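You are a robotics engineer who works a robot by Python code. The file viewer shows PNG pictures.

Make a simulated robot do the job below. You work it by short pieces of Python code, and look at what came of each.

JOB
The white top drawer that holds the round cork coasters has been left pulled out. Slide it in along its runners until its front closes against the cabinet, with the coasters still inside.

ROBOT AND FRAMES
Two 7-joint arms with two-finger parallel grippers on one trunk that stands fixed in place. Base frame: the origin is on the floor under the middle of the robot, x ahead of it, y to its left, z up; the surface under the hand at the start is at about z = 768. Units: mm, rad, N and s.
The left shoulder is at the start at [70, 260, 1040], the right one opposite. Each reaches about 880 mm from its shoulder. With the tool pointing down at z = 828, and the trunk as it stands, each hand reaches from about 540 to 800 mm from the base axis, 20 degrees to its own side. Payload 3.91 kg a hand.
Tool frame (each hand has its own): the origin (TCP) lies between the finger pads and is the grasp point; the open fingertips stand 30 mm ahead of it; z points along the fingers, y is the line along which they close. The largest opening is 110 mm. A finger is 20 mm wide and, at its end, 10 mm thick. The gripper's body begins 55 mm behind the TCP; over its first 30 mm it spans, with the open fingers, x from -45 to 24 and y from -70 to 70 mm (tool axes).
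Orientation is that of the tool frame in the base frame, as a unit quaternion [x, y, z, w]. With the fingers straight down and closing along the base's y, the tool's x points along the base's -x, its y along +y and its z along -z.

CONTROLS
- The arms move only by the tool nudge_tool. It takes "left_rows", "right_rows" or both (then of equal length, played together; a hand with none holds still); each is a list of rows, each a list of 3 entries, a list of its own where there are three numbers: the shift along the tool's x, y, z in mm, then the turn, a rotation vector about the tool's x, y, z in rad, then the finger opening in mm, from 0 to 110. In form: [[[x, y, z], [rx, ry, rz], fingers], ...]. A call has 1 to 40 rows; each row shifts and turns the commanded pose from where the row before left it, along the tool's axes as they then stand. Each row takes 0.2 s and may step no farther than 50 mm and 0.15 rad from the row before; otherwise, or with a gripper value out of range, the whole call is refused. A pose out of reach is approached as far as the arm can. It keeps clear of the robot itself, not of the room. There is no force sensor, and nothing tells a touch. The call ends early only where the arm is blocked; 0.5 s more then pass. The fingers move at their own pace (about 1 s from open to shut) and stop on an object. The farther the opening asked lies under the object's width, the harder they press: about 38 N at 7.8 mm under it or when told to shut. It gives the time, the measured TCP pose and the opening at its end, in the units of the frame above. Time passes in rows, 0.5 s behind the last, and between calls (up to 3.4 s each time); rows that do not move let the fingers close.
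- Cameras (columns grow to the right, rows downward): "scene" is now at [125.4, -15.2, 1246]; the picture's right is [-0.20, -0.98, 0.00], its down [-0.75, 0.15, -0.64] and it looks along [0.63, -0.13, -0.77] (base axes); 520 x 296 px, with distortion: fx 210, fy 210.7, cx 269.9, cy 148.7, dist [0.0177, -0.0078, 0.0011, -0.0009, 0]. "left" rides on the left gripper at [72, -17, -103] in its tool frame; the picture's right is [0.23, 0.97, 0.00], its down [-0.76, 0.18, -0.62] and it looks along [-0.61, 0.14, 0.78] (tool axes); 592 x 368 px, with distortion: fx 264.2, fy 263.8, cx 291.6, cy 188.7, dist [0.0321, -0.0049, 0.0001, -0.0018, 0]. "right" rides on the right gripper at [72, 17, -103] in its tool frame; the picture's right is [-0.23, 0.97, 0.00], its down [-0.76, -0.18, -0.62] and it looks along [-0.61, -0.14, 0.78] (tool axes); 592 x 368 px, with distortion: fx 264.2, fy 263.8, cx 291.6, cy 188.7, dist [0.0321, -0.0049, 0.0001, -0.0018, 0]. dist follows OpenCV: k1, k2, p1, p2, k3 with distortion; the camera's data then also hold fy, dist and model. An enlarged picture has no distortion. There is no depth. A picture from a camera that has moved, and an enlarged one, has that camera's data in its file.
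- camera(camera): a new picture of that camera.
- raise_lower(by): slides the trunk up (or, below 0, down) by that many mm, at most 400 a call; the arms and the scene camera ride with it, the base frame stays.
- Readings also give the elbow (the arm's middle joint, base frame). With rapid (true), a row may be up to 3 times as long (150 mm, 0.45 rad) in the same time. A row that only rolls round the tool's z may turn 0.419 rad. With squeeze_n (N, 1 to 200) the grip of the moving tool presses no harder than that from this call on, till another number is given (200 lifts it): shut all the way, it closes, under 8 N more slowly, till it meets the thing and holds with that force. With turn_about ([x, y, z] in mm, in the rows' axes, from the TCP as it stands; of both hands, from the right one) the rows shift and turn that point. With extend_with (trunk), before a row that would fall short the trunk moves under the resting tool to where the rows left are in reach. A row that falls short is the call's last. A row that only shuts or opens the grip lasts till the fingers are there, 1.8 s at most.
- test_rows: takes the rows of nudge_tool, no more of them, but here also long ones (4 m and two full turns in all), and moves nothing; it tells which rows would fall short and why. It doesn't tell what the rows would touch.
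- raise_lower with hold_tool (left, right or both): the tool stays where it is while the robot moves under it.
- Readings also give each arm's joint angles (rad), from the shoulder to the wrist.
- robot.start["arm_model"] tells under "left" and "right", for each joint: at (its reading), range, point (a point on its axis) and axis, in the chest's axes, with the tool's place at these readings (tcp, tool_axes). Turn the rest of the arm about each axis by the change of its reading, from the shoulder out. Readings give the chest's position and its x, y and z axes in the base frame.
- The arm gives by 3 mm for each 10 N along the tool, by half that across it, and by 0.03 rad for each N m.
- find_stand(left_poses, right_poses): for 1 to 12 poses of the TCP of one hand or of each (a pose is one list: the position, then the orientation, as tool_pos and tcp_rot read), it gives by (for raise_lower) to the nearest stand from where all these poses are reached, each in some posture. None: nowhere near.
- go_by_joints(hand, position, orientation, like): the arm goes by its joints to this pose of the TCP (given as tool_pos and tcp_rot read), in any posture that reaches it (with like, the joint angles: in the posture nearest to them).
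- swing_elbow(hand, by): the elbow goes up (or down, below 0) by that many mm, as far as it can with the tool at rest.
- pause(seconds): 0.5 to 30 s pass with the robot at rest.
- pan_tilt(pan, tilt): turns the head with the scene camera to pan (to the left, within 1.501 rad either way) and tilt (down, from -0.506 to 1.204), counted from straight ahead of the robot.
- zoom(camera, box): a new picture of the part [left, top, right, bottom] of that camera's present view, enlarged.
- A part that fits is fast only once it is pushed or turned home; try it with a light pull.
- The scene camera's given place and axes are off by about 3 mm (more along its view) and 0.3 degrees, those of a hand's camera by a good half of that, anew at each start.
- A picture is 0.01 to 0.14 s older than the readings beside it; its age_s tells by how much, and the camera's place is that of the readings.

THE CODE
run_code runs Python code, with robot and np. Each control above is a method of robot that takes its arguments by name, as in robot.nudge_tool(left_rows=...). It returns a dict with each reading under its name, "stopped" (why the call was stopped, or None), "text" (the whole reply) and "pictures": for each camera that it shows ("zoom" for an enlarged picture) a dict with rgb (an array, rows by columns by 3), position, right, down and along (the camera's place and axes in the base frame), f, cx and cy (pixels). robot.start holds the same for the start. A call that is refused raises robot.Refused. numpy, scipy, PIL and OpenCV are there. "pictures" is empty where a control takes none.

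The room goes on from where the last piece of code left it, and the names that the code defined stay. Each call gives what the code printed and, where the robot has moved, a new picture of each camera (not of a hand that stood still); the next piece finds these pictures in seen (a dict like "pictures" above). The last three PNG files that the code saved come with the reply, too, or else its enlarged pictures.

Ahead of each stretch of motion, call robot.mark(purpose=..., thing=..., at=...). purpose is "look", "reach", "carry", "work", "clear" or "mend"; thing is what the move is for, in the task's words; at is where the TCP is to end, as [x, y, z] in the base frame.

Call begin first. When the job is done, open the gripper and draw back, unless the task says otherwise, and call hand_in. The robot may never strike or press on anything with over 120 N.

Request:
begin()

```text
The code runs in /workdir/runs/start0.
t: 0.0
left_tool_pos: [603.1, 190.9, 1091.0]
left_tcp_rot: [0.0, 1.0, 0.001, 0.0]
left_finger_gap: 110.2
left_joint angles: [2.37, -0.033, -2.546, 0.927, -1.459, 1.187, 2.161]
left_elbow: [351.0, 232.1, 1293.5]
right_tool_pos: [589.8, -229.4, 1065.3]
right_tcp_rot: [0.0, 1.0, 0.0, 0.0]
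right_finger_gap: 110.1
right_joint angles: [2.363, 0.18, -2.32, 1.154, -1.459, 0.922, 2.288]
right_elbow: [345.8, -307.2, 1290.9]
trunk travel left (down, up): [-550.0, 390.0]
chest position: [0.5, 0.8, 1040.0]
chest axes: [[1.0, 0.0, -0.0002], [0.0, 1.0, 0.0], [0.0002, 0.0, 1.0]]
head pan, tilt: [-0.199, 0.88]
at 0 s; pictures: scene, right, left
```

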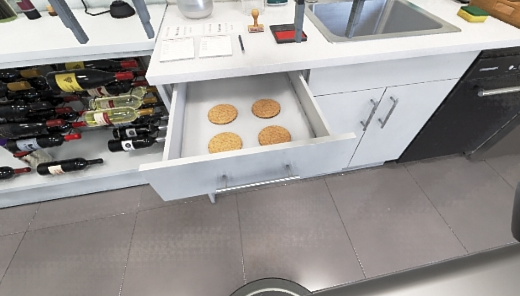

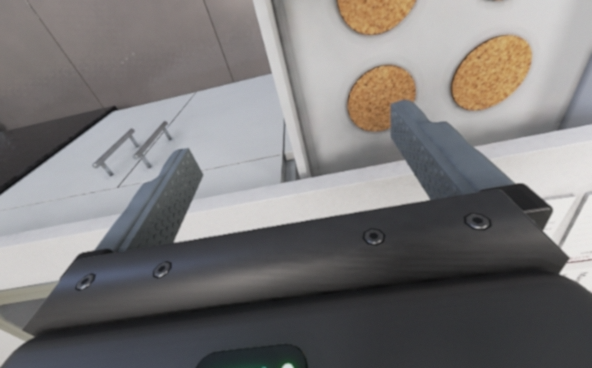

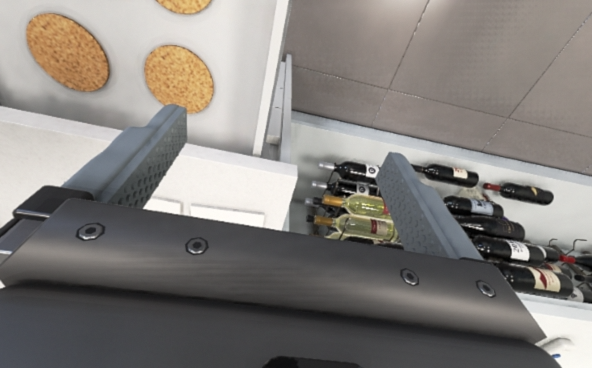

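```python
import numpy as np, cv2
from PIL import Image
print(robot.start.keys())
for k,v in robot.start['pictures'].items():
    print(k,{a:(b if a!='rgb' else b.shape) for a,b in v.items()})
print(robot.start['arm_model'])
z=robot.zoom(camera='scene',box=[120,40,380,220])
print({a:(b if a!='rgb' else b.shape) for a,b in z['pictures']['zoom'].items()})
Z1=z['pictures']['zoom']
Image.fromarray(Z1['rgb']).save('z1.png')
s=robot.start['pictures']['scene']['rgb']
Image.fromarray(s).resize((1560,888),Image.LANCZOS).save('s.png')
```

```text
dict_keys(['stopped', 'text', 't', 'left_tool_pos', 'left_tcp_rot', 'left_finger_gap', 'left_joint angles', 'left_elbow', 'right_tool_pos', 'right_tcp_rot', 'right_finger_gap', 'right_joint angles', 'right_elbow', 'trunk travel left (down, up)', 'chest position', 'chest axes', 'head pan, tilt', 'pictures', 'arm_model'])
scene {'position': array([ 125.4,  -15.2, 1246. ]), 'right': array([-0.1981, -0.9802,  0.    ]), 'down': array([-0.7549,  0.1525, -0.6379]), 'along': array([ 0.6252, -0.1263, -0.7701]), 'f': 210.0, 'cx': 269.9, 'cy': 148.7, 'fy': 210.7, 'dist': array([ 0.0177, -0.0078,  0.0011, -0.0009,  0.    ]), 'model': 'radial', 'age_s': 0.028, 'rgb': (296, 520, 3)}
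right {'position': array([ 516.2, -213.8, 1168.7]), 'right': array([ 0.2274,  0.9739, -0.0014]), 'down': array([ 0.7619, -0.177 ,  0.6231]), 'along': array([ 0.6065, -0.1428, -0.7822]), 'f': 264.2, 'cx': 291.6, 'cy': 188.7, 'fy': 263.8, 'dist': array([ 0.0321, -0.0049,  0.0001, -0.0018,  0.    ]), 'model': 'radial', 'age_s': 0.049, 'rgb': (368, 592, 3)}
left {'position': array([ 531.9,  175.8, 1196.3]), 'right': array([-2.273e-01,  9.739e-01,  3.000e-04]), 'down': array([0.762 , 0.1777, 0.6227]), 'along': array([ 0.6063,  0.1418, -0.7824]), 'f': 264.2, 'cx': 291.6, 'cy': 188.7, 'fy': 263.8, 'dist': array([ 0.0321, -0.0049,  0.0001, -0.0018,  0.    ]), 'model': 'radial', 'age_s': 0.04, 'rgb': (368, 592, 3)}
{'left': {'at': [2.36946, -0.03246, -2.54626, 0.92607, -1.45997, 1.18735, 2.16037], 'range': [[-1.15192, 2.96706], [-0.40143, 2.56563], [-2.56563, 2.56563], [0.03491, 2.51327], [-1.46608, 1.46608], [-2.00713, 2.00713], [-3.00197, 3.00197]], 'point': [[69.8, 187.8, 0.1], [69.8, 260.2, 0.1], [148.9, 256.5, 81.4], [351.6, 230.6, 252.8], [563.0, 131.7, 271.9], [602.9, 191.5, 242.9], [602.9, 191.5, 187.9]], 'axis': [[0.0, -1.0, 0.0], [-0.7166, 0.0, 0.6975], [-0.6971, 0.0323, -0.7162], [0.4206, 0.8275, -0.372], [-0.2083, -0.311, -0.9273], [-0.8311, 0.5561, 0.0002], [0.0002, 0.0, 1.0]], 'slides': [False, False, False, False, False, False, False], 'tcp': [602.9, 191.5, 52.9], 'tool_axes': [[-1.0, 0.0001, 0.0002], [0.0001, 1.0, 0.0], [-0.0002, 0.0, -1.0]]}, 'right': {'at': [2.36318, 0.17925, -2.31937, 1.15314, -1.45997, 0.92153, 2.28778], 'range': [[-1.15192, 2.96706], [-0.40143, 2.56563], [-2.56563, 2.56563], [0.03491, 2.51327], [-1.46608, 1.46608], [-2.00713, 2.00713], [-3.00197, 3.00197]], 'point': [[69.8, -187.8, 0.1], [69.8, -260.1, 0.1], [148.2, -280.4, 79.6], [349.1, -305.2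, 253.3], [548.7, -183.2, 262.4], [589.2, -229.8, 215.5], [589.2, -229.8, 160.5]], 'axis': [[0.0, -1.0, 0.0], [0.7121, 0.0, -0.702], [0.6908, -0.1783, 0.7007], [-0.4365, 0.6697, 0.6008], [0.3976, -0.4554, 0.7966], [0.7538, 0.6571, -0.0006], [-0.0004, -0.0004, -1.0]], 'slides': [False, False, False, False, False, False, False], 'tcp': [589.2, -229.9, 25.5], 'tool_axes': [[-1.0, 0.0, 0.0004], [0.0, 1.0, -0.0004], [-0.0004, -0.0004, -1.0]]}}
{'position': array([ 125.4,  -15.2, 1246. ]), 'right': array([-0.1981, -0.9802,  0.    ]), 'down': array([-0.7549,  0.1525, -0.6379]), 'along': array([ 0.6252, -0.1263, -0.7701]), 'f': 346.7, 'cx': 291.9, 'cy': 178.3, 'age_s': 0.028, 'rgb': (295, 520, 3)}
at 0 s; pictures: z1.png, s.png
```

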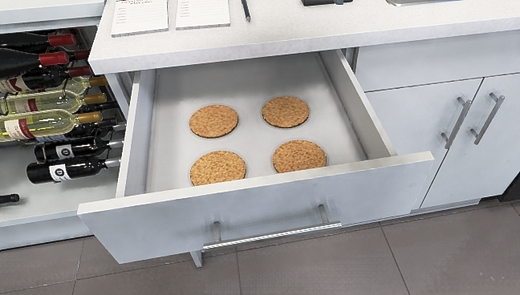

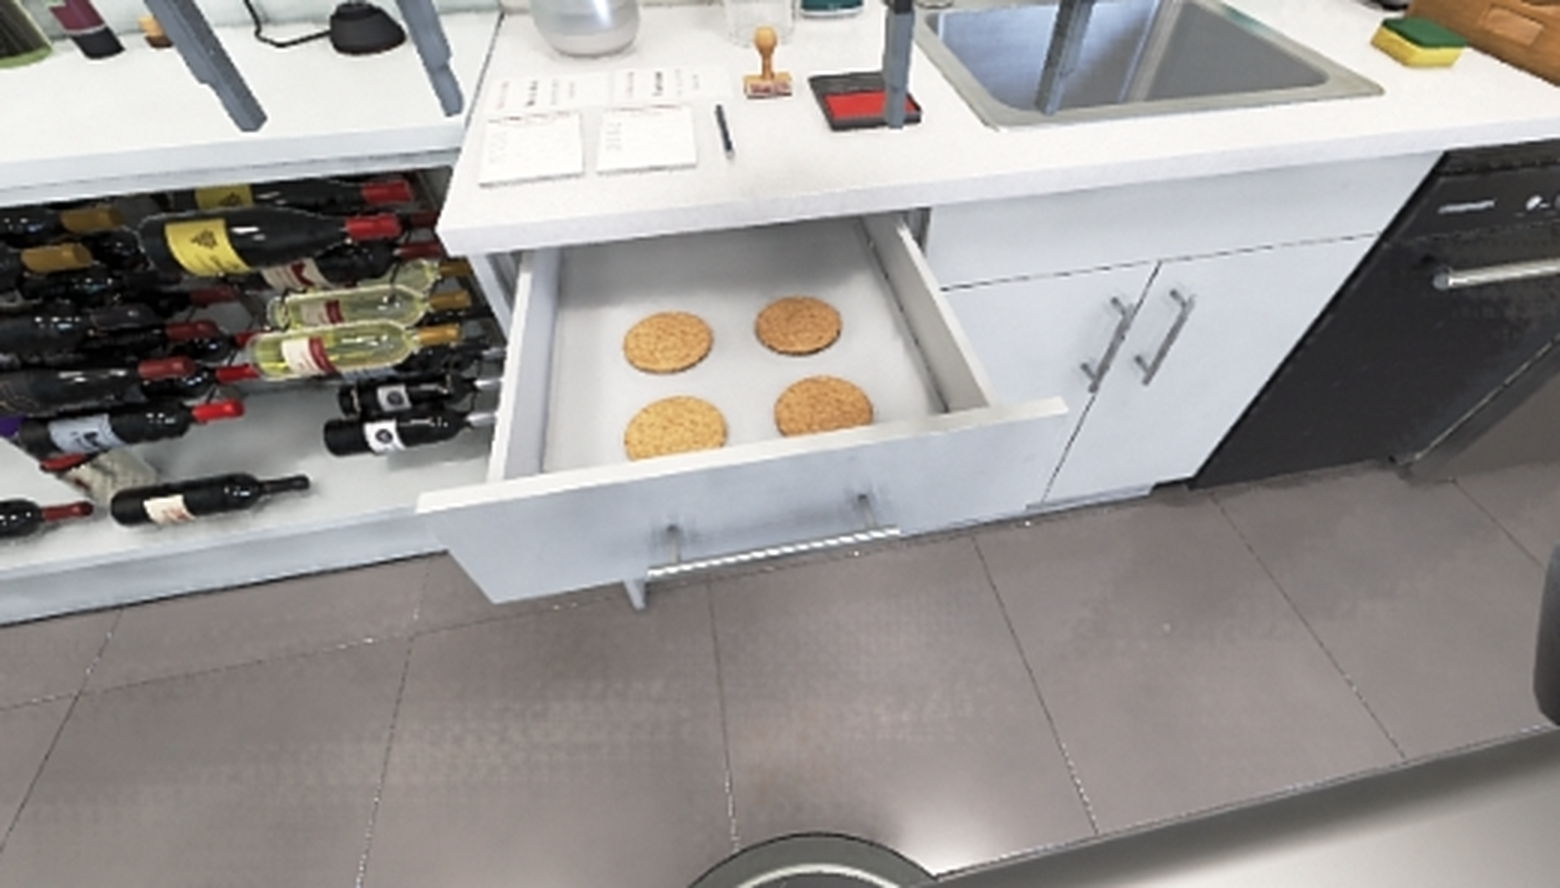

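```python
def cam(p): return {a:(b if a!='rgb' else b.shape) for a,b in p.items()}
def zm(c,box,name,scale=2):
    p=robot.zoom(camera=c,box=box)['pictures']['zoom']
    im=Image.fromarray(p['rgb']); im.resize((im.width*scale,im.height*scale),Image.BICUBIC).save(name)
    print(name,cam(p)); return p
ZA=zm('scene',[130,140,250,208],'a.png')
ZB=zm('scene',[250,120,370,188],'b.png')
ZC=zm('scene',[130,50,330,164],'c.png')
```

```text
a.png {'position': array([ 125.4,  -15.2, 1246. ]), 'right': array([-0.1981, -0.9802,  0.    ]), 'down': array([-0.7549,  0.1525, -0.6379]), 'along': array([ 0.6252, -0.1263, -0.7701]), 'f': 916.6, 'cx': 606.2, 'cy': 37.9, 'age_s': 0.028, 'rgb': (295, 520, 3)}
b.png {'position': array([ 125.4,  -15.2, 1246. ]), 'right': array([-0.1981, -0.9802,  0.    ]), 'down': array([-0.7549,  0.1525, -0.6379]), 'along': array([ 0.6252, -0.1263, -0.7701]), 'f': 911.8, 'cx': 86.3, 'cy': 124.7, 'age_s': 0.028, 'rgb': (295, 520, 3)}
c.png {'position': array([ 125.4,  -15.2, 1246. ]), 'right': array([-0.1981, -0.9802,  0.    ]), 'down': array([-0.7549,  0.1525, -0.6379]), 'along': array([ 0.6252, -0.1263, -0.7701]), 'f': 547.2, 'cx': 362.5, 'cy': 255.6, 'age_s': 0.028, 'rgb': (295, 520, 3)}
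at 0 s; pictures: a.png, b.png, c.png
```

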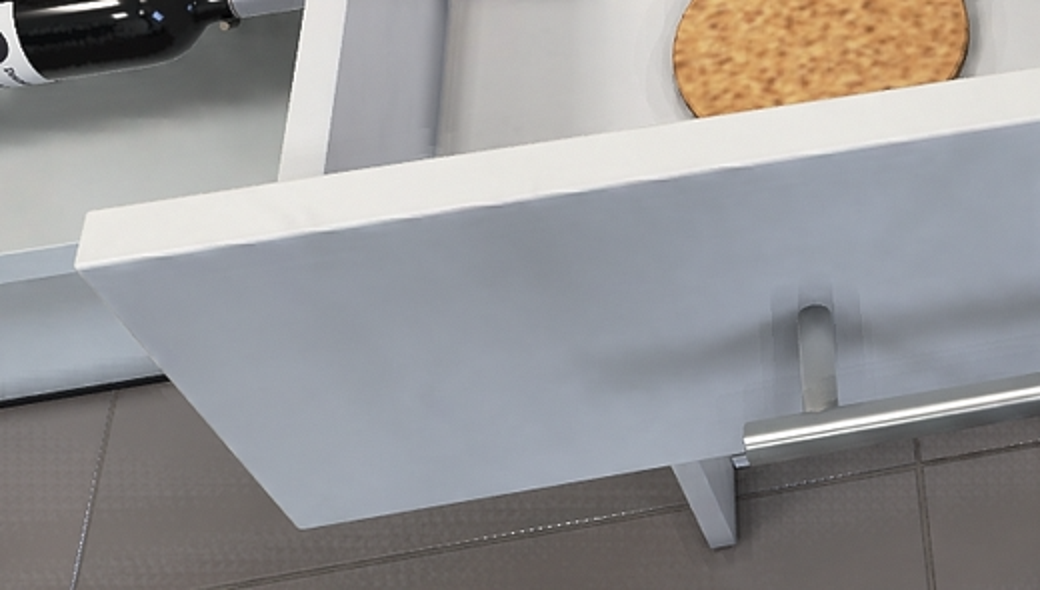

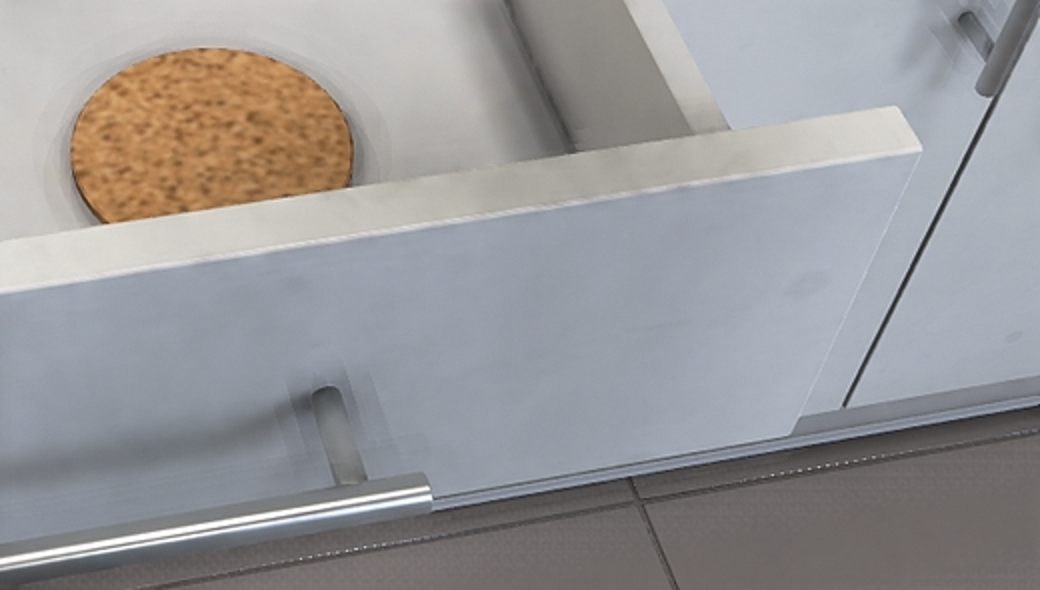

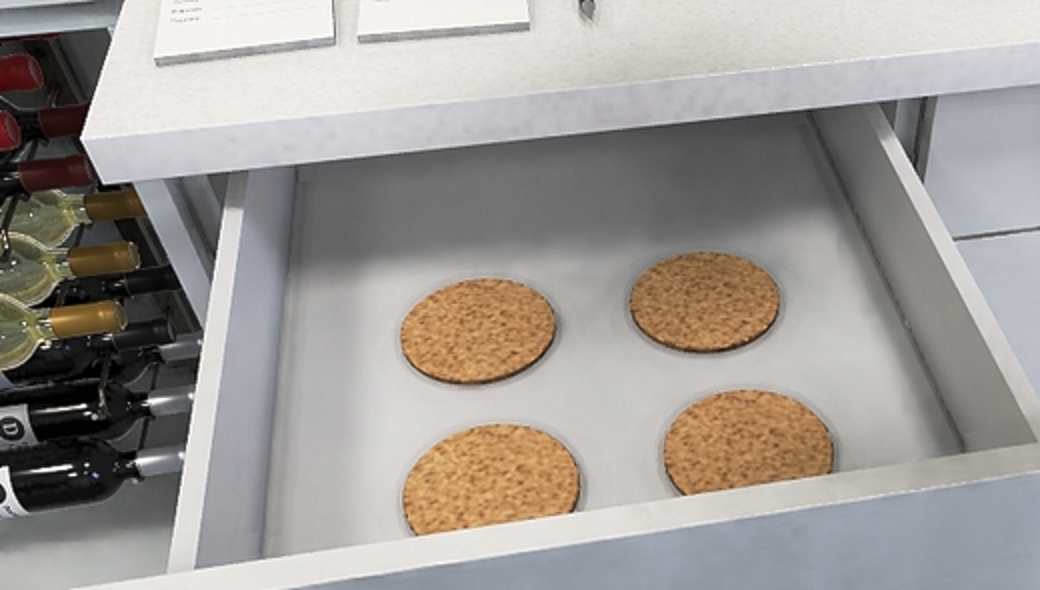

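```python
P=robot.start['pictures']
for k in ['left','right']:
    im=Image.fromarray(P[k]['rgb']); im.resize((im.width*2,im.height*2),Image.BICUBIC).save(k+'.png')
```

```text
at 0 s; pictures: left.png, right.png
```

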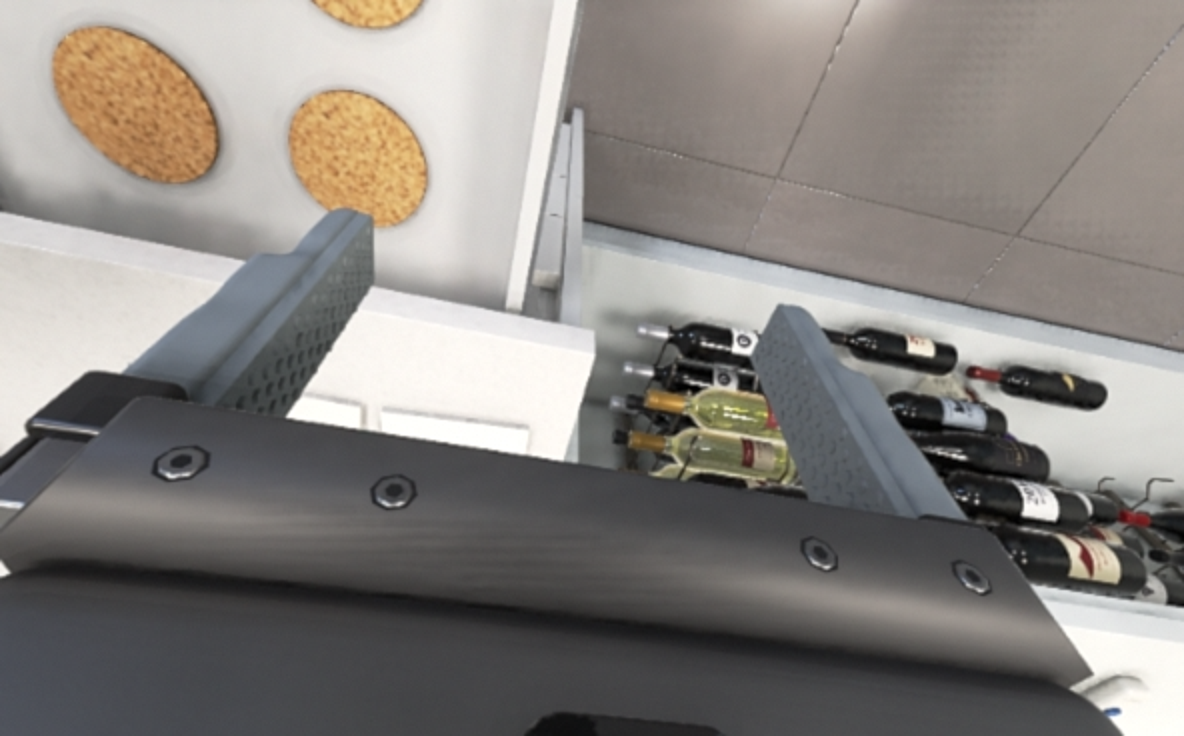

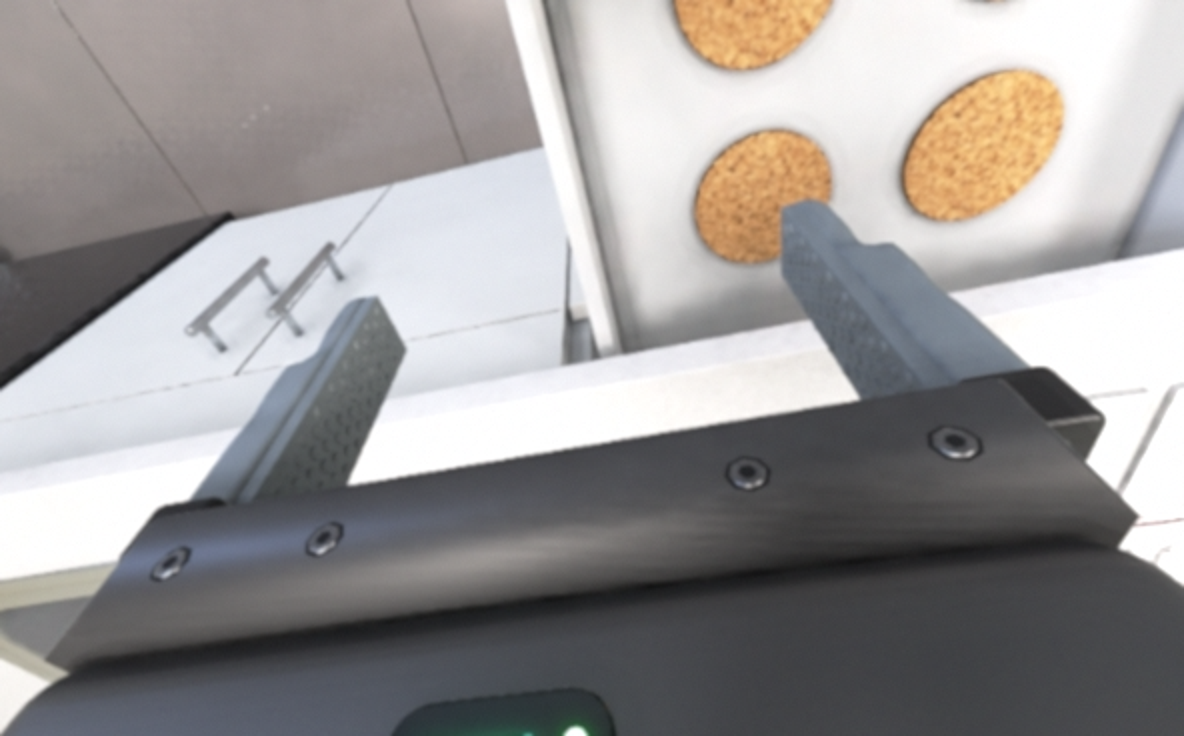

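```python
def ray(p,u,v,s=1):
    u=(u+.5)/s-.5; v=(v+.5)/s-.5
    if 'dist' in p:
        K=np.array([[p['f'],0,p['cx']],[0,p['fy'],p['cy']],[0,0,1]])
        x,y=cv2.undistortPoints(np.array([[[u,v]]],float),K,p['dist'])[0,0]
    else: x=(u-p['cx'])/p['f']; y=(v-p['cy'])/p['f']
    d=p['right']*x+p['down']*y+p['along']
    return np.array(p['position']),d/np.linalg.norm(d)
def tri(*rs):
    A=np.zeros((3,3));b=np.zeros(3)
    for o,d in rs:
        M=np.eye(3)-np.outer(d,d);A+=M;b+=M@o
    X=np.linalg.solve(A,b)
    return X.round(1),[round(float(np.linalg.norm(np.cross(X-o,d))),1) for o,d in rs]
def onp(r,ax,val):
    o,d=r; return (o+d*(val-o[ax])/d[ax]).round(1)
L,R,S=P['left'],P['right'],P['scene']
print('cFL',tri(ray(L,358,158,2),ray(R,983,145,2),ray(ZC,478,330,2)))
print('cFR',tri(ray(L,135,104,2),ray(R,764,196,2),ray(ZC,705,301,2)))
print('counter top',tri(ray(L,594,353,2),ray(ZC,82,138,2)))
print('counter bot',tri(ray(L,594,329,2),ray(ZC,101,183,2)))
print('door handle1 top',tri(ray(R,272,315,2),ray(S,1130,306,3)))
print('door handle1 bot',tri(ray(R,332,243,2),ray(S,1093,390,3)))
print('door gap top',tri(ray(R,238,373,2),ray(S,1159,262,3)))
print('panel bottom',tri(ray(L,578,110,2),ray(ZA,724,548,2)))
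for z in [840,850,860,870,880]:
    print(z,[onp(ray(p,u,v,2),2,z) for p,u,v in [(ZA,76,267),(ZA,88,212),(ZB,921,150),(ZB,897,106),(ZA,279,181),(ZC,229,172),(ZB,731,129),(ZC,879,103)]])
```

```text
cFL (array([687.8,  35.2, 773.3]), [2.6, 4.2, 2.4])
cFR (array([ 687.4, -114.4,  773.7]), [2.3, 3.4, 2.0])
counter top (array([732.3, 228.1, 910.1]), [1.6, 1.6])
counter bot (array([730.7, 228.8, 882.7]), [1.0, 1.0])
door handle1 top (array([ 726. , -586.1,  702.7]), [2.6, 2.6])
door handle1 bot (array([ 719.3, -582.9,  546.4]), [0.3, 0.3])
door gap top (array([ 762.1, -630.2,  741.6]), [0.5, 0.5])
panel bottom (array([782. , 222.2, -22.7]), [0.7, 0.7])
840 [array([450.4, 226.3, 840. ]), array([468.6, 226.4, 840. ]), array([ 448.6, -311.6,  840. ]), array([ 467.3, -312.7,  840. ]), array([469.2, 177. , 840. ]), array([799.2, 177.2, 840. ]), array([ 468.3, -258.6,  840. ]), array([ 796.6, -260. ,  840. ])]
850 [array([442.4, 220.3, 850. ]), array([460.1, 220.5, 850. ]), array([ 440.7, -304.3,  850. ]), array([ 458.9, -305.4,  850. ]), array([460.7, 172.2, 850. ]), array([782.6, 172.4, 850. ]), array([ 459.8, -252.6,  850. ]), array([ 780.1, -254. ,  850. ])]
860 [array([434.4, 214.4, 860. ]), array([451.7, 214.5, 860. ]), array([ 432.7, -297. ,  860. ]), array([ 450.5, -298.1,  860. ]), array([452.3, 167.5, 860. ]), array([766. , 167.7, 860. ]), array([ 451.4, -246.6,  860. ]), array([ 763.6, -248. ,  860. ])]
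870 [array([426.4, 208.4, 870. ]), array([443.2, 208.6, 870. ]), array([ 424.8, -289.7,  870. ]), array([ 442. , -290.7,  870. ]), array([443.8, 162.8, 870. ]), array([749.4, 162.9, 870. ]), array([ 442.9, -240.6,  870. ]), array([ 747. , -241.9,  870. ])]
880 [array([418.4, 202.5, 880. ]), array([434.8, 202.6, 880. ]), array([ 416.8, -282.4,  880. ]), array([ 433.6, -283.4,  880. ]), array([435.3, 158. , 880. ]), array([732.8, 158.2, 880. ]), array([ 434.5, -234.6,  880. ]), array([ 730.5, -235.9,  880. ])]
at 0 s; pictures: none, as the robot has not moved
```

```python
ZL=zm('left',[200,0,380,190],'a.png')
ZR=zm('right',[180,40,360,200],'b.png')
ZD=zm('scene',[280,55,400,123],'c.png')
```

```text
a.png {'position': array([ 531.9,  175.8, 1196.3]), 'right': array([-2.273e-01,  9.739e-01,  3.000e-04]), 'down': array([0.762 , 0.1777, 0.6227]), 'along': array([ 0.6063,  0.1418, -0.7824]), 'f': 525.6, 'cx': 298.8, 'cy': 370.5, 'age_s': 0.04, 'rgb': (373, 592, 3)}
b.png {'position': array([ 516.2, -213.8, 1168.7]), 'right': array([ 0.2274,  0.9739, -0.0014]), 'down': array([ 0.7619, -0.177 ,  0.6231]), 'along': array([ 0.6065, -0.1428, -0.7822]), 'f': 621.1, 'cx': 345.7, 'cy': 346.6, 'age_s': 0.049, 'rgb': (373, 592, 3)}
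c.png {'position': array([ 125.4,  -15.2, 1246. ]), 'right': array([-0.1981, -0.9802,  0.    ]), 'down': array([-0.7549,  0.1525, -0.6379]), 'along': array([ 0.6252, -0.1263, -0.7701]), 'f': 913.7, 'cx': -44.2, 'cy': 406.1, 'age_s': 0.028, 'rgb': (295, 520, 3)}
at 0 s; pictures: a.png, b.png, c.png
```

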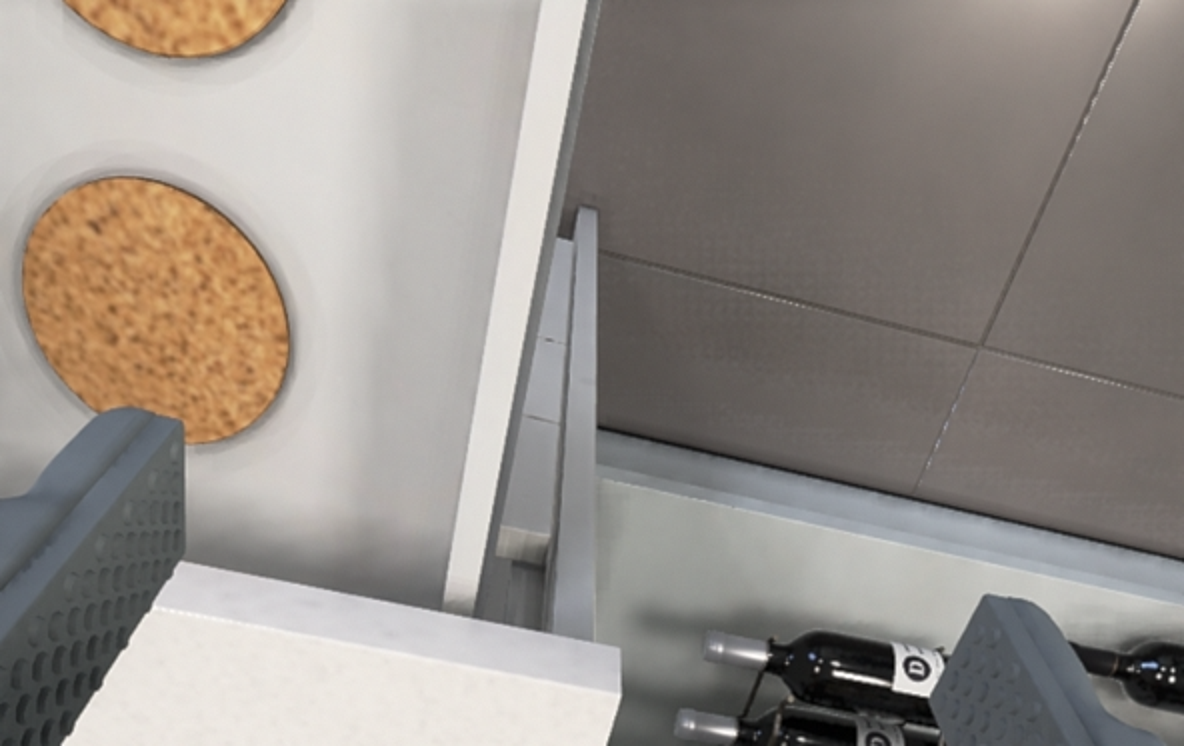

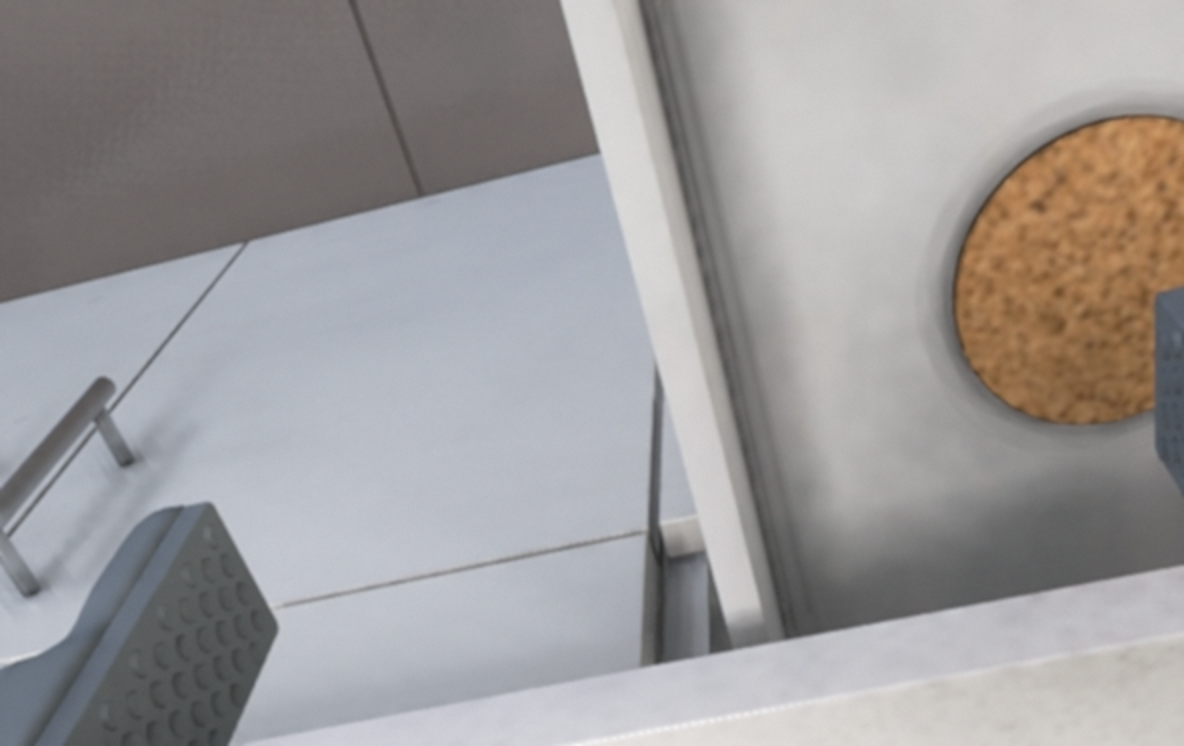

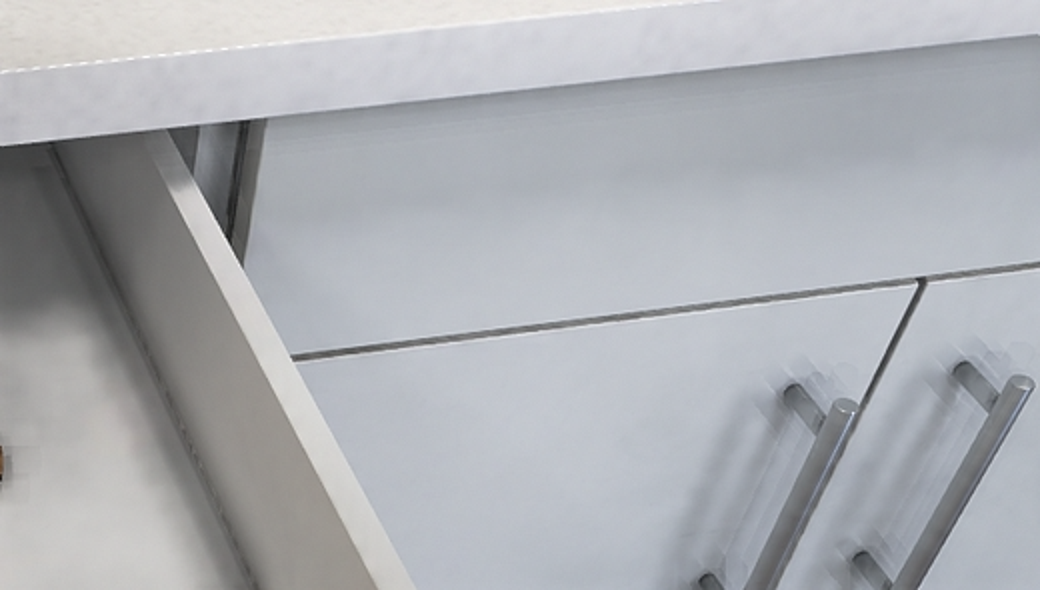

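```python
def plane(p,a,b,s=2):
    o,d1=ray(p,*a,s);_,d2=ray(p,*b,s);n=np.cross(d1,d2);return o,n/np.linalg.norm(n)
def rp(r,pl):
    o,d=r;q,n=pl;return (o+d*((q-o)@n)/(d@n)).round(1)
# left wall top: inner, outer edges
pin=plane(ZL,(541,0),(444,608)); pout=plane(ZL,(588,0),(474,612))
print('left wall outer',rp(ray(ZA,279,181,2),pout),rp(ray(ZC,229,172,2),pout))
print('left wall inner',rp(ray(ZA,325,173,2),pin),rp(ray(ZC,248,171,2),pin))
pr=plane(ZR,(560,0),(733,645))
print('right wall outer',rp(ray(ZB,731,129,2),pr),rp(ray(ZD,165,130,2),pr))
print('counter',tri(ray(ZL,620,693,2),ray(ZC,82,138,2)),tri(ray(ZL,620,648,2),ray(ZC,101,183,2)))
print('door gap bottom',tri(ray(ZR,246,242,2),ray(ZB,845,407,2)))
pg=plane(ZR,(275,607),(645,533))
print('gap line',rp(ray(ZD,293,358,2),pg),rp(ray(ZD,920,281,2),pg))
print('post',tri(ray(ZR,30,590,2),ray(ZD,790,390,2)))
pe=plane(ZR,(645,533),(641,665))
print('false front edge',rp(ray(ZD,268,120,2),pe),rp(ray(ZD,244,265,2),pe))
print('panel foot',onp(ray(ZA,714,548,2),2,0),onp(ray(ZA,735,546,2),2,0),onp(ray(ZL,579,207,2),2,0),onp(ray(ZL,597,210,2),2,0))
```

```text
left wall outer [470.9 177.9 838.1] [801.6 177.8 838.5]
left wall inner [469.4 164.8 840.2] [801.7 166.2 837.7]
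right wall outer [ 465.4 -256.5  843.4] [ 787.3 -255.1  845.9]
counter (array([733. , 228.6, 909.6]), [1.8, 1.8]) (array([733.2, 229.9, 881.2]), [1.1, 1.1])
door gap bottom (array([ 763.4, -638.4,  164.9]), [1.6, 1.6])
gap line [ 764.4 -320.4  739.8] [ 764.9 -633.6  737.9]
post (array([ 761.3, -587.7,  684.5]), [1.6, 1.6])
false front edge [ 764.6 -289.9  859.1] [ 774.8 -293.9  785. ]
panel foot [772.1 224.5   0. ] [770.6 209.4   0. ] [774.6 212.5   0. ] [773.1 231.3   0. ]
at 0 s; pictures: none, as the robot has not moved
```

```python
from scipy.spatial.transform import Rotation as Rot, Slerp
for zt in [868,874,879]:
    a=onp(ray(ZA,76,267,2),2,zt);b=onp(ray(ZB,921,150,2),2,zt);xf=(a[0]+b[0])/2
    p1=onp(ray(ZA,815,316,2),0,xf+.3);p2=onp(ray(ZB,326,398,2),0,xf-.3)
    print(zt,a,b,'bottom',onp(ray(ZA,303,528,2),0,a[0]),onp(ray(ZB,792,434,2),0,b[0]),'posts',p1,p2,'bar',onp(ray(ZA,745,443,2),2,p1[2]),onp(ray(ZB,430,492,2),2,p2[2]))
def ori(pitch,yaw=0):
    return Rot.from_euler('z',yaw,degrees=True)*Rot.from_euler('y',-pitch,degrees=True)*Rot.from_quat([0,1,0,0])
def mkrows(p0,R0,poses):
    rows=[];p=np.array(p0,float);Rr=R0
    for q,Q,g in poses:
        rows.append([Rr.inv().apply(np.array(q)-p).tolist(),(Rr.inv()*Q).as_rotvec().tolist(),float(g)])
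        p=np.array(q,float);Rr=Q
    return rows
p0=np.array(robot.start['right_tool_pos']);R0=Rot.from_quat(robot.start['right_tcp_rot'])
print(ori(60).as_matrix().round(2))
def tcp(tip,Q): return np.array(tip,float)-Q.apply([0,0,30])
for pit,yaw in [(65,0),(50,0),(35,0),(60,25),(45,20)]:
    Q=ori(pit,yaw);E=ori(65,0)
    poses=[(tcp([400,-80,930],Q),Q,0),(tcp([395,-40,835],Q),Q,0),(tcp([760,-40,832],E),E,0)]
    r=robot.test_rows(right_rows=mkrows(p0,R0,poses))
    print(pit,yaw,r['text'])
```

```text
868 [428.  209.6 868. ] [ 426.4 -291.1  868. ] bottom [428.  208.7 724. ] [ 426.4 -292.3  724.6] posts [427.5  41.2 793.2] [ 426.9 -123.2  793.2] bar [390.1  62.7 793.2] [ 388.7 -144.5  793.2]
874 [423.2 206.  874. ] [ 421.6 -286.8  874. ] bottom [423.2 205.2 732.3] [ 421.6 -287.9  732.9] posts [422.7  40.3 800.4] [ 422.1 -121.5  800.4] bar [385.9  61.4 800.4] [ 384.5 -142.5  800.4]
879 [419.2 203.1 879. ] [ 417.6 -283.1  879. ] bottom [419.2 202.2 739.2] [ 417.6 -284.2  739.9] posts [418.7  39.6 806.4] [ 418.1 -120.1  806.4] bar [382.4  60.4 806.4] [ 381.  -140.8  806.4]
[[-0.5   0.    0.87]
 [ 0.    1.    0.  ]
 [-0.87  0.   -0.5 ]]
65 0 right hand would fall short: row 1, 2, 3 (row 1: joint 5, 7 at its end (1 is at the shoulder); short by 201.0 mm and 0.785 rad; another posture of the arm reaches the last pose; with extend_with the robot looks for a place from which the rows are in reach)
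50 0 right hand would fall short: row 1, 2, 3 (row 1: joint 5, 7 at its end (1 is at the shoulder); short by 185.0 mm and 0.576 rad; another posture of the arm reaches the last pose; with extend_with the robot looks for a place from which the rows are in reach)
35 0 right hand would fall short: row 1, 2, 3 (row 1: joint 5, 7 at its end (1 is at the shoulder); short by 168.0 mm and 0.384 rad; another posture of the arm reaches the last pose; with extend_with the robot looks for a place from which the rows are in reach)
60 25 right hand would fall short: row 1, 2, 3 (row 1: joint 7 at its end (1 is at the shoulder); short by 162.0 mm and 0.646 rad; another posture of the arm reaches the last pose; with extend_with the robot looks for a place from which the rows are in reach)
45 20 right hand would fall short: row 1, 2, 3 (row 1: joint 5, 7 at its end (1 is at the shoulder); short by 149.0 mm and 0.471 rad; another posture of the arm reaches the last pose; with extend_with the robot looks for a place from which the rows are in reach)
at 0 s; pictures: scene
```

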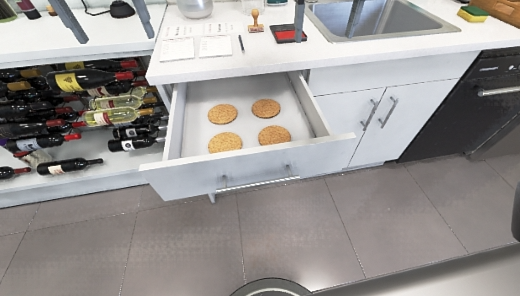

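```python
from scipy.optimize import least_squares
AM=robot.start['arm_model']; CH=np.array([0.5,0.8,1040.])
def fk(h,q,dz=0):
    m=AM[h];Rm=np.eye(3);t=np.zeros(3);pts=[]
    for i in range(7):
        a=np.array(m['axis'][i]);a=a/np.linalg.norm(a);p=np.array(m['point'][i])
        pts.append(Rm@p+t)
        Ri=Rot.from_rotvec(a*(q[i]-m['at'][i])).as_matrix()
        t=Rm@(p-Ri@p)+t;Rm=Rm@Ri
    off=CH+[0,0,dz]
    return Rm@np.array(m['tcp'])+t+off,Rm@np.array(m['tool_axes']).T,np.array(pts)+off
def ik(h,p,Q,q0,dz=0,w=0.02):
    rg=np.array(AM[h]['range']);Qm=Q.as_matrix()
    def f(q):
        a,B,_=fk(h,q,dz)
        return np.r_[(a-p)/100,Rot.from_matrix(B@Qm.T).as_rotvec()*3,w*(q-q0)]
    s=least_squares(f,np.clip(q0,rg[:,0]+.04,rg[:,1]-.04),bounds=(rg[:,0]+.03,rg[:,1]-.03))
    return s.x,np.linalg.norm(s.fun[:6])
def orr(p,y,r): return ori(p,y)*Rot.from_euler('z',r,degrees=True)
for h in ['right','left']:
  qs=np.array(AM[h]['at'])
  for roll in [0,90,-90,180]:
    for pit,yaw in [(30,0),(60,0)]:
        Q=orr(pit,yaw,roll);E=orr(65,0,roll)
        q1,e1=ik(h,tcp([400,-40,835],Q),Q,qs)
        q2,e2=ik(h,tcp([760,-40,835],E),E,q1)
        print(h,roll,pit,q1.round(2),round(e1,3),fk(h,q1)[2][3].round(),'|',q2.round(2),round(e2,3),fk(h,q2)[2][3].round())
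```

```text
right 0 30 [ 1.66  0.36 -1.49  2.1  -1.44 -0.24  2.97] 1.647 [ 434. -362. 1074.] | [ 1.68  0.09 -1.94  1.42 -0.86 -0.93  2.74] 0.0 [ 449. -266. 1071.]
right 0 60 [ 1.77 -0.09 -2.54  2.48  0.99 -1.98  1.79] 0.645 [ 443. -209. 1089.] | [ 1.08  0.2  -1.14  1.49 -0.12 -1.29  1.27] 0.001 [ 409. -306.  875.]
right 90 30 [ 1.55 -0.37  0.09  0.06 -1.24 -1.76  2.97] 3.13 [ 425. -125. 1064.] | [ 1.12  0.21 -1.17  1.49 -0.23 -1.28  2.97] 0.001 [ 414. -309.  886.]
right 90 60 [ 0.13 -0.36 -0.35  2.48 -1.44 -1.98  2.94] 0.562 [ 145. -115.  697.] | [ 1.12  0.21 -1.17  1.49 -0.23 -1.28  2.97] 0.001 [ 414. -309.  886.]
right -90 30 [ 2.21 -0.18 -1.91  2.43 -1.24 -0.19  2.56] 0.0 [ 370. -162. 1252.] | [ 1.96 -0.19 -2.54  1.44 -0.71 -0.64  1.71] 0.0 [ 421. -171. 1155.]
right -90 60 [ 2.25 -0.37 -2.04  2.48 -1.44 -0.45  2.86] 0.81 [ 345.  -96. 1245.] | [ 1.96 -0.19 -2.54  1.44 -0.71 -0.64  1.71] 0.001 [ 421. -171. 1155.]
right 180 30 [ 2.18 -0.17 -1.88  2.43 -1.29 -0.19  0.99] 0.0 [ 377. -166. 1243.] | [ 1.96 -0.19 -2.54  1.44 -0.71 -0.64  0.14] 0.0 [ 421. -171. 1155.]
right 180 60 [ 2.25 -0.37 -2.04  2.48 -1.44 -0.45  1.29] 0.809 [ 345.  -96. 1246.] | [ 1.96 -0.19 -2.54  1.44 -0.71 -0.64  0.14] 0.001 [ 421. -171. 1155.]
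left 0 30 [ 1.77 -0.03 -1.58  1.7  -1.44 -0.12  2.97] 1.688 [ 440.  217. 1113.] | [ 1.72 -0.17 -2.05  1.19 -0.91 -0.8   2.89] 0.0 [ 437.  171. 1080.]
left 0 60 [ 1.05  0.11 -1.61  2.28  0.   -1.98  1.61] 0.825 [399. 271. 851.] | [ 1.18  0.02 -1.26  1.3  -0.17 -1.29  1.43] 0.0 [424. 238. 904.]
left 90 30 [ 2.3  -0.36 -1.92  2.18 -1.11 -0.08  2.49] 0.0 [ 334.  100. 1261.] | [ 1.9  -0.37 -2.51  1.22 -0.79 -0.51  1.74] 0.0 [ 405.  107. 1130.]
left 90 60 [ 2.22 -0.37 -1.92  2.32 -1.44 -0.41  2.69] 0.94 [ 349.   97. 1238.] | [ 1.9  -0.37 -2.51  1.22 -0.79 -0.51  1.74] 0.001 [ 405.  107. 1129.]
left -90 30 [ 1.55 -0.37  0.05  0.06 -1.27 -1.59  2.97] 3.038 [ 424.  125. 1063.] | [ 1.17  0.01 -1.26  1.3  -0.15 -1.29  2.97] 0.001 [423. 237. 902.]
left -90 60 [ 0.12 -0.37 -0.49  2.48 -1.4  -1.98  2.97] 0.745 [139. 110. 699.] | [ 1.17  0.01 -1.26  1.3  -0.15 -1.29  2.97] 0.001 [423. 237. 902.]
left 180 30 [ 2.32 -0.37 -1.94  2.18 -1.08 -0.07  0.92] 0.0 [ 328.   97. 1266.] | [ 1.9  -0.37 -2.51  1.22 -0.79 -0.51  0.17] 0.0 [ 405.  107. 1129.]
left 180 60 [ 2.22 -0.37 -1.92  2.32 -1.44 -0.41  1.11] 0.94 [ 349.   97. 1238.] | [ 1.9  -0.37 -2.51  1.22 -0.79 -0.51  0.17] 0.001 [ 405.  107. 1129.]
at 0 s; pictures: none, as the robot has not moved
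```

```python
CE=np.array([10,0,30.])   # leading edge of the shut fingertips
def pose_c(C,pit): 
    Q=orr(pit,0,180); return np.array(C,float)-Q.apply(CE),Q
def ease(n):
    v=np.minimum(1,np.minimum((np.arange(n)+.7)/3,(n-np.arange(n)-.3)/3));return np.cumsum(v)/v.sum()
def approach(pit,n=25):
    pe,Qe=pose_c([395,-40,850],pit)
    c1=np.array([500,-170,1050.]);c2=np.array([365,-45,1010.])
    out=[]
    for s in ease(n):
        p=(1-s)**3*p0+3*(1-s)**2*s*c1+3*(1-s)*s*s*c2+s**3*pe
        Q=orr(pit*s**1.5,0,-180*s)
        out.append((p,Q,110*max(0,1-s*2)))
    return out
for pit in [20,25,30]:
    A=approach(pit)
    push=[(*pose_c([x,-40,840],np.interp(x,[420,720],[pit,60])),0) for x in [415,450,500,550,600,650,700,770]]
    rows=mkrows(p0,R0,A+push)
    print(pit,max(np.linalg.norm(r[0]) for r in rows[:25]),max(np.linalg.norm(r[1]) for r in rows[:25]))
    print(robot.test_rows(right_rows=rows)['text'])
    q=np.array(AM['right']['at'])
    if pit==25:
      for p,Q,g in (A+push)[::2]:
        q,e=ik('right',p,Q,q);print(p.round(),q.round(2),round(e,3),fk('right',q)[2][3].round(),fk('right',q)[2][5].round())
```

```text
20 18.0276624512998 0.14199247309127047
every row is in reach
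25 18.065109500314982 0.14296346249068848
every row is in reach
[ 587. -228. 1065.] [ 2.37  0.19 -2.32  1.18 -1.44  0.92  2.29] 0.0 [ 347. -307. 1296.] [ 587. -228. 1255.]
[ 569. -215. 1061.] [ 2.4   0.23 -2.26  1.33 -1.38  0.87  2.23] 0.0 [ 336. -323. 1304.] [ 567. -215. 1251.]
[ 542. -195. 1055.] [ 2.44  0.28 -2.18  1.52 -1.31  0.81  2.14] 0.0 [ 324. -338. 1311.] [ 537. -195. 1245.]
[ 516. -174. 1048.] [ 2.46  0.3  -2.12  1.68 -1.24  0.76  2.05] 0.0 [ 315. -348. 1317.] [ 505. -174. 1237.]
[ 489. -152. 1038.] [ 2.48  0.31 -2.07  1.83 -1.17  0.7   1.95] 0.0 [ 308. -350. 1322.] [ 472. -152. 1227.]
[ 463. -130. 1026.] [ 2.49  0.3  -2.02  1.96 -1.11  0.63  1.84] 0.0 [ 305. -345. 1326.] [ 439. -130. 1214.]
[ 439. -109. 1011.] [ 2.49  0.27 -1.98  2.07 -1.06  0.55  1.72] 0.0 [ 305. -334. 1329.] [ 408. -109. 1198.]
[417. -89. 993.] [ 2.49  0.23 -1.94  2.16 -1.02  0.47  1.59] 0.0 [ 307. -316. 1331.] [ 378.  -89. 1179.]
[399. -72. 972.] [ 2.48  0.16 -1.91  2.25 -0.99  0.36  1.45] 0.0 [ 312. -291. 1331.] [ 351.  -72. 1156.]
[385. -57. 947.] [ 2.45  0.08 -1.9   2.32 -0.99  0.25  1.3 ] 0.0 [ 319. -260. 1327.] [ 328.  -57. 1128.]
[376. -47. 918.] [ 2.41 -0.01 -1.9   2.37 -1.    0.11  1.14] 0.0 [ 329. -225. 1316.] [ 309.  -47. 1096.]
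[373. -41. 887.] [ 2.36 -0.11 -1.93  2.41 -1.03 -0.03  0.98] 0.0 [ 340. -189. 1297.] [ 297.  -41. 1061.]
[373. -40. 873.] [ 2.33 -0.15 -1.96  2.42 -1.04 -0.09  0.91] 0.0 [ 346. -173. 1287.] [ 293.  -40. 1045.]
[427. -40. 862.] [ 2.26 -0.12 -2.06  2.29 -1.05 -0.17  0.75] 0.0 [ 366. -186. 1266.] [ 336.  -40. 1029.]
[523. -40. 856.] [ 2.18 -0.12 -2.21  2.08 -1.05 -0.37  0.56] 0.0 [ 386. -188. 1239.] [ 401.  -40. 1002.]
[620. -40. 851.] [ 2.09 -0.13 -2.35  1.82 -0.95 -0.54  0.36] 0.0 [ 405. -187. 1205.] [471. -40. 968.]
[739. -40. 846.] [ 1.96 -0.16 -2.51  1.4  -0.68 -0.52  0.07] 0.0 [ 423. -179. 1156.] [574. -40. 941.]
30 18.101468789693794 0.14414134480315374
every row is in reach
at 0 s; pictures: scene
```

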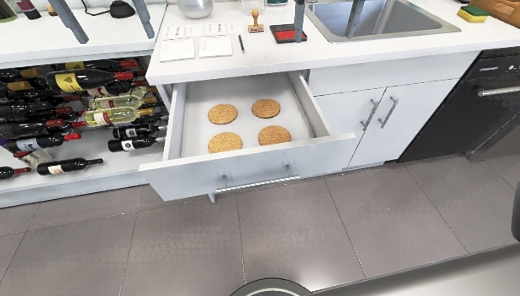

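```python
A=approach(25,24)
rows=mkrows(p0,R0,A)
print(max(np.linalg.norm(r[1]) for r in rows))
if max(np.linalg.norm(r[1]) for r in rows)>0.149:
    A=approach(25,25);rows=mkrows(p0,R0,A)
robot.mark(purpose='reach',thing='front of the white top drawer',at=A[-1][0].round().tolist())
r=robot.nudge_tool(right_rows=rows)
print(r['text']);print(A[-1][0],A[-1][1].as_quat())
cur=(A[-1][0],A[-1][1])
```

```text
0.1496292227707255
t: 5.4
left_tool_pos: [603.3, 191.0, 1090.8]
left_tcp_rot: [0.0, 1.0, 0.001, 0.0]
left_finger_gap: 110.2
left_joint angles: [2.37, -0.035, -2.553, 0.923, -1.459, 1.194, 2.159]
left_elbow: [349.5, 230.6, 1293.5]
right_tool_pos: [372.9, -39.6, 872.4]
right_tcp_rot: [0.976, 0.0, 0.216, 0.002]
right_finger_gap: 0.0
right_joint angles: [2.388, -0.178, -2.009, 2.412, -0.956, -0.091, 0.902]
right_elbow: [329.8, -165.1, 1297.2]
right joints allow a turn about the tool's z of: [2.094, -3.84]
trunk travel left (down, up): [-550.0, 390.0]
chest position: [0.5, 0.9, 1039.5]
chest axes: [[1.0, 0.0, -0.0002], [0.0, 1.0, -0.0001], [0.0002, 0.0001, 1.0]]
head pan, tilt: [-0.199, 0.88]
[373.25837428 -40.         872.96305099] [-9.76296007e-01  5.97808890e-17 -2.16439614e-01  1.32531040e-17]
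at 5 s; pictures: scene, right
```

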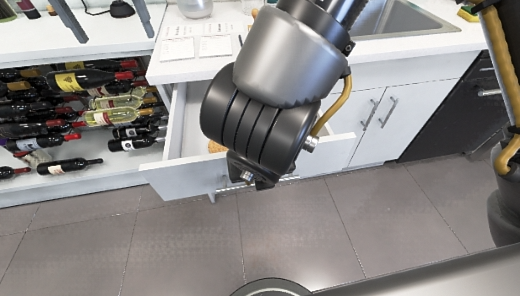

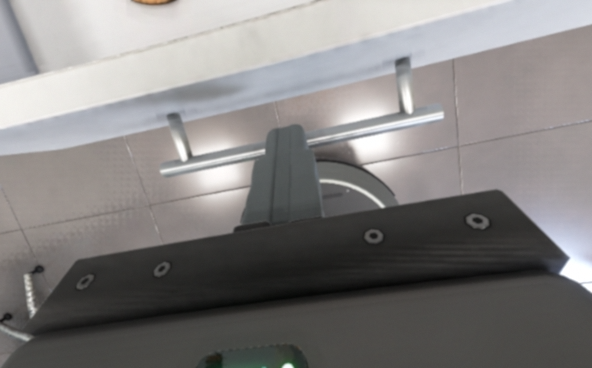

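```python
H=seen['right'];print(cam(H))
print('bar ends',tri(ray(H,161,169),ray(ZA,745,443,2)),tri(ray(H,443,114),ray(ZB,430,492,2)))
print('posts',tri(ray(H,174,115),ray(ZA,815,316,2)),tri(ray(H,402,60),ray(ZB,326,398,2)))
im=Image.fromarray(H['rgb']); im.resize((im.width*2,im.height*2),Image.BICUBIC).save('right.png')
```

```text
{'position': array([395.8, -57.4, 996.8]), 'right': array([-0.2068, -0.9742, -0.0909]), 'down': array([-0.9533,  0.1797,  0.2428]), 'along': array([-0.2202,  0.1369, -0.9658]), 'f': 264.2, 'cx': 291.6, 'cy': 188.7, 'fy': 263.8, 'dist': array([ 0.0321, -0.0049,  0.0001, -0.0018,  0.    ]), 'model': 'radial', 'age_s': 0.052, 'rgb': (368, 592, 3)}
bar ends (array([384.7,  62.4, 805.6]), [2.4, 2.4]) (array([ 383.3, -141.5,  802.3]), [0.4, 0.4])
posts (array([420.9,  40.9, 804.9]), [1.5, 1.5]) (array([ 423.4, -121.1,  798. ]), [1.0, 1.0])
at 5 s; pictures: right.png
```

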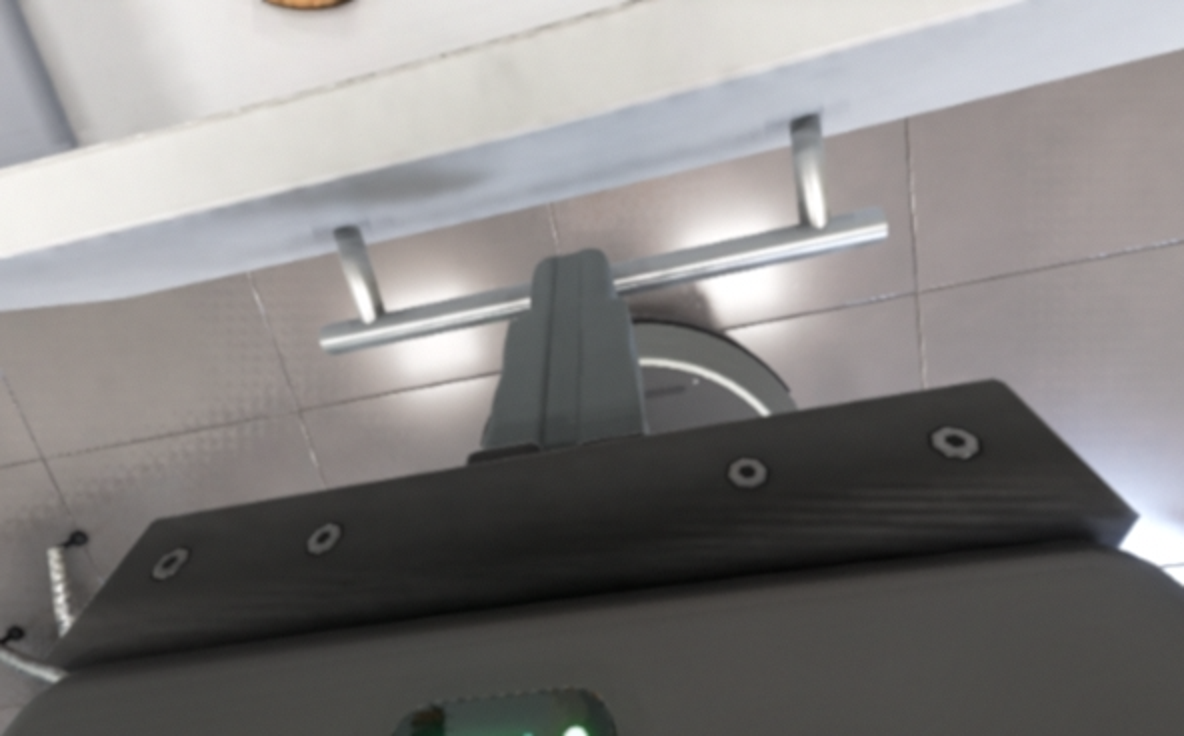

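```python
xs=[401,408,414,420,426,434,445,459,475,492,510,528,546,564,582,600,618,636,654,671,687,702,715,726,735,743,749,754,758,761,763]
push=[(*pose_c([x,-40,np.interp(x,[395,418],[850,840])],np.interp(x,[420,720],[25,60])),0) for x in xs]
rows=mkrows(*cur,push)
t=robot.test_rows(right_rows=rows)['text'];print(t)
if 'every row is in reach' in t:
    robot.mark(purpose='work',thing='white top drawer with the cork coasters',at=push[-1][0].round().tolist())
    r=robot.nudge_tool(right_rows=rows)
    print(r['text']);cur=push[-1][:2];print(cur[0],cur[1].as_quat())
    print('edge',np.array(r['right_tool_pos'])+Rot.from_quat(r['right_tcp_rot']).apply(CE))
```

```text
every row is in reach
t: 12.1
left_tool_pos: [603.0, 190.9, 1091.0]
left_tcp_rot: [0.0, 1.0, 0.001, 0.0]
left_finger_gap: 110.2
left_joint angles: [2.37, -0.033, -2.548, 0.925, -1.461, 1.189, 2.159]
left_elbow: [349.5, 230.6, 1293.5]
right_tool_pos: [731.9, -39.1, 845.4]
right_tcp_rot: [0.866, 0.0, 0.5, -0.001]
right_finger_gap: 0.0
right_joint angles: [1.817, 0.003, -2.155, 1.4, -0.857, -0.695, -0.19]
right_elbow: [442.9, -235.6, 1116.5]
right joints allow a turn about the tool's z of: [6.283, -3.142]
trunk travel left (down, up): [-550.0, 390.0]
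chest position: [0.5, 0.9, 1039.7]
chest axes: [[1.0, 0.0001, -0.0002], [-0.0001, 1.0, -0.0001], [0.0002, 0.0001, 1.0]]
head pan, tilt: [-0.199, 0.88]
[732.01923789 -40.         846.33974596] [8.66025404e-01 5.30287619e-17 5.00000000e-01 3.06161700e-17]
edge [762.88090218 -39.0580382  839.06107743]
at 12 s; pictures: scene, right
```

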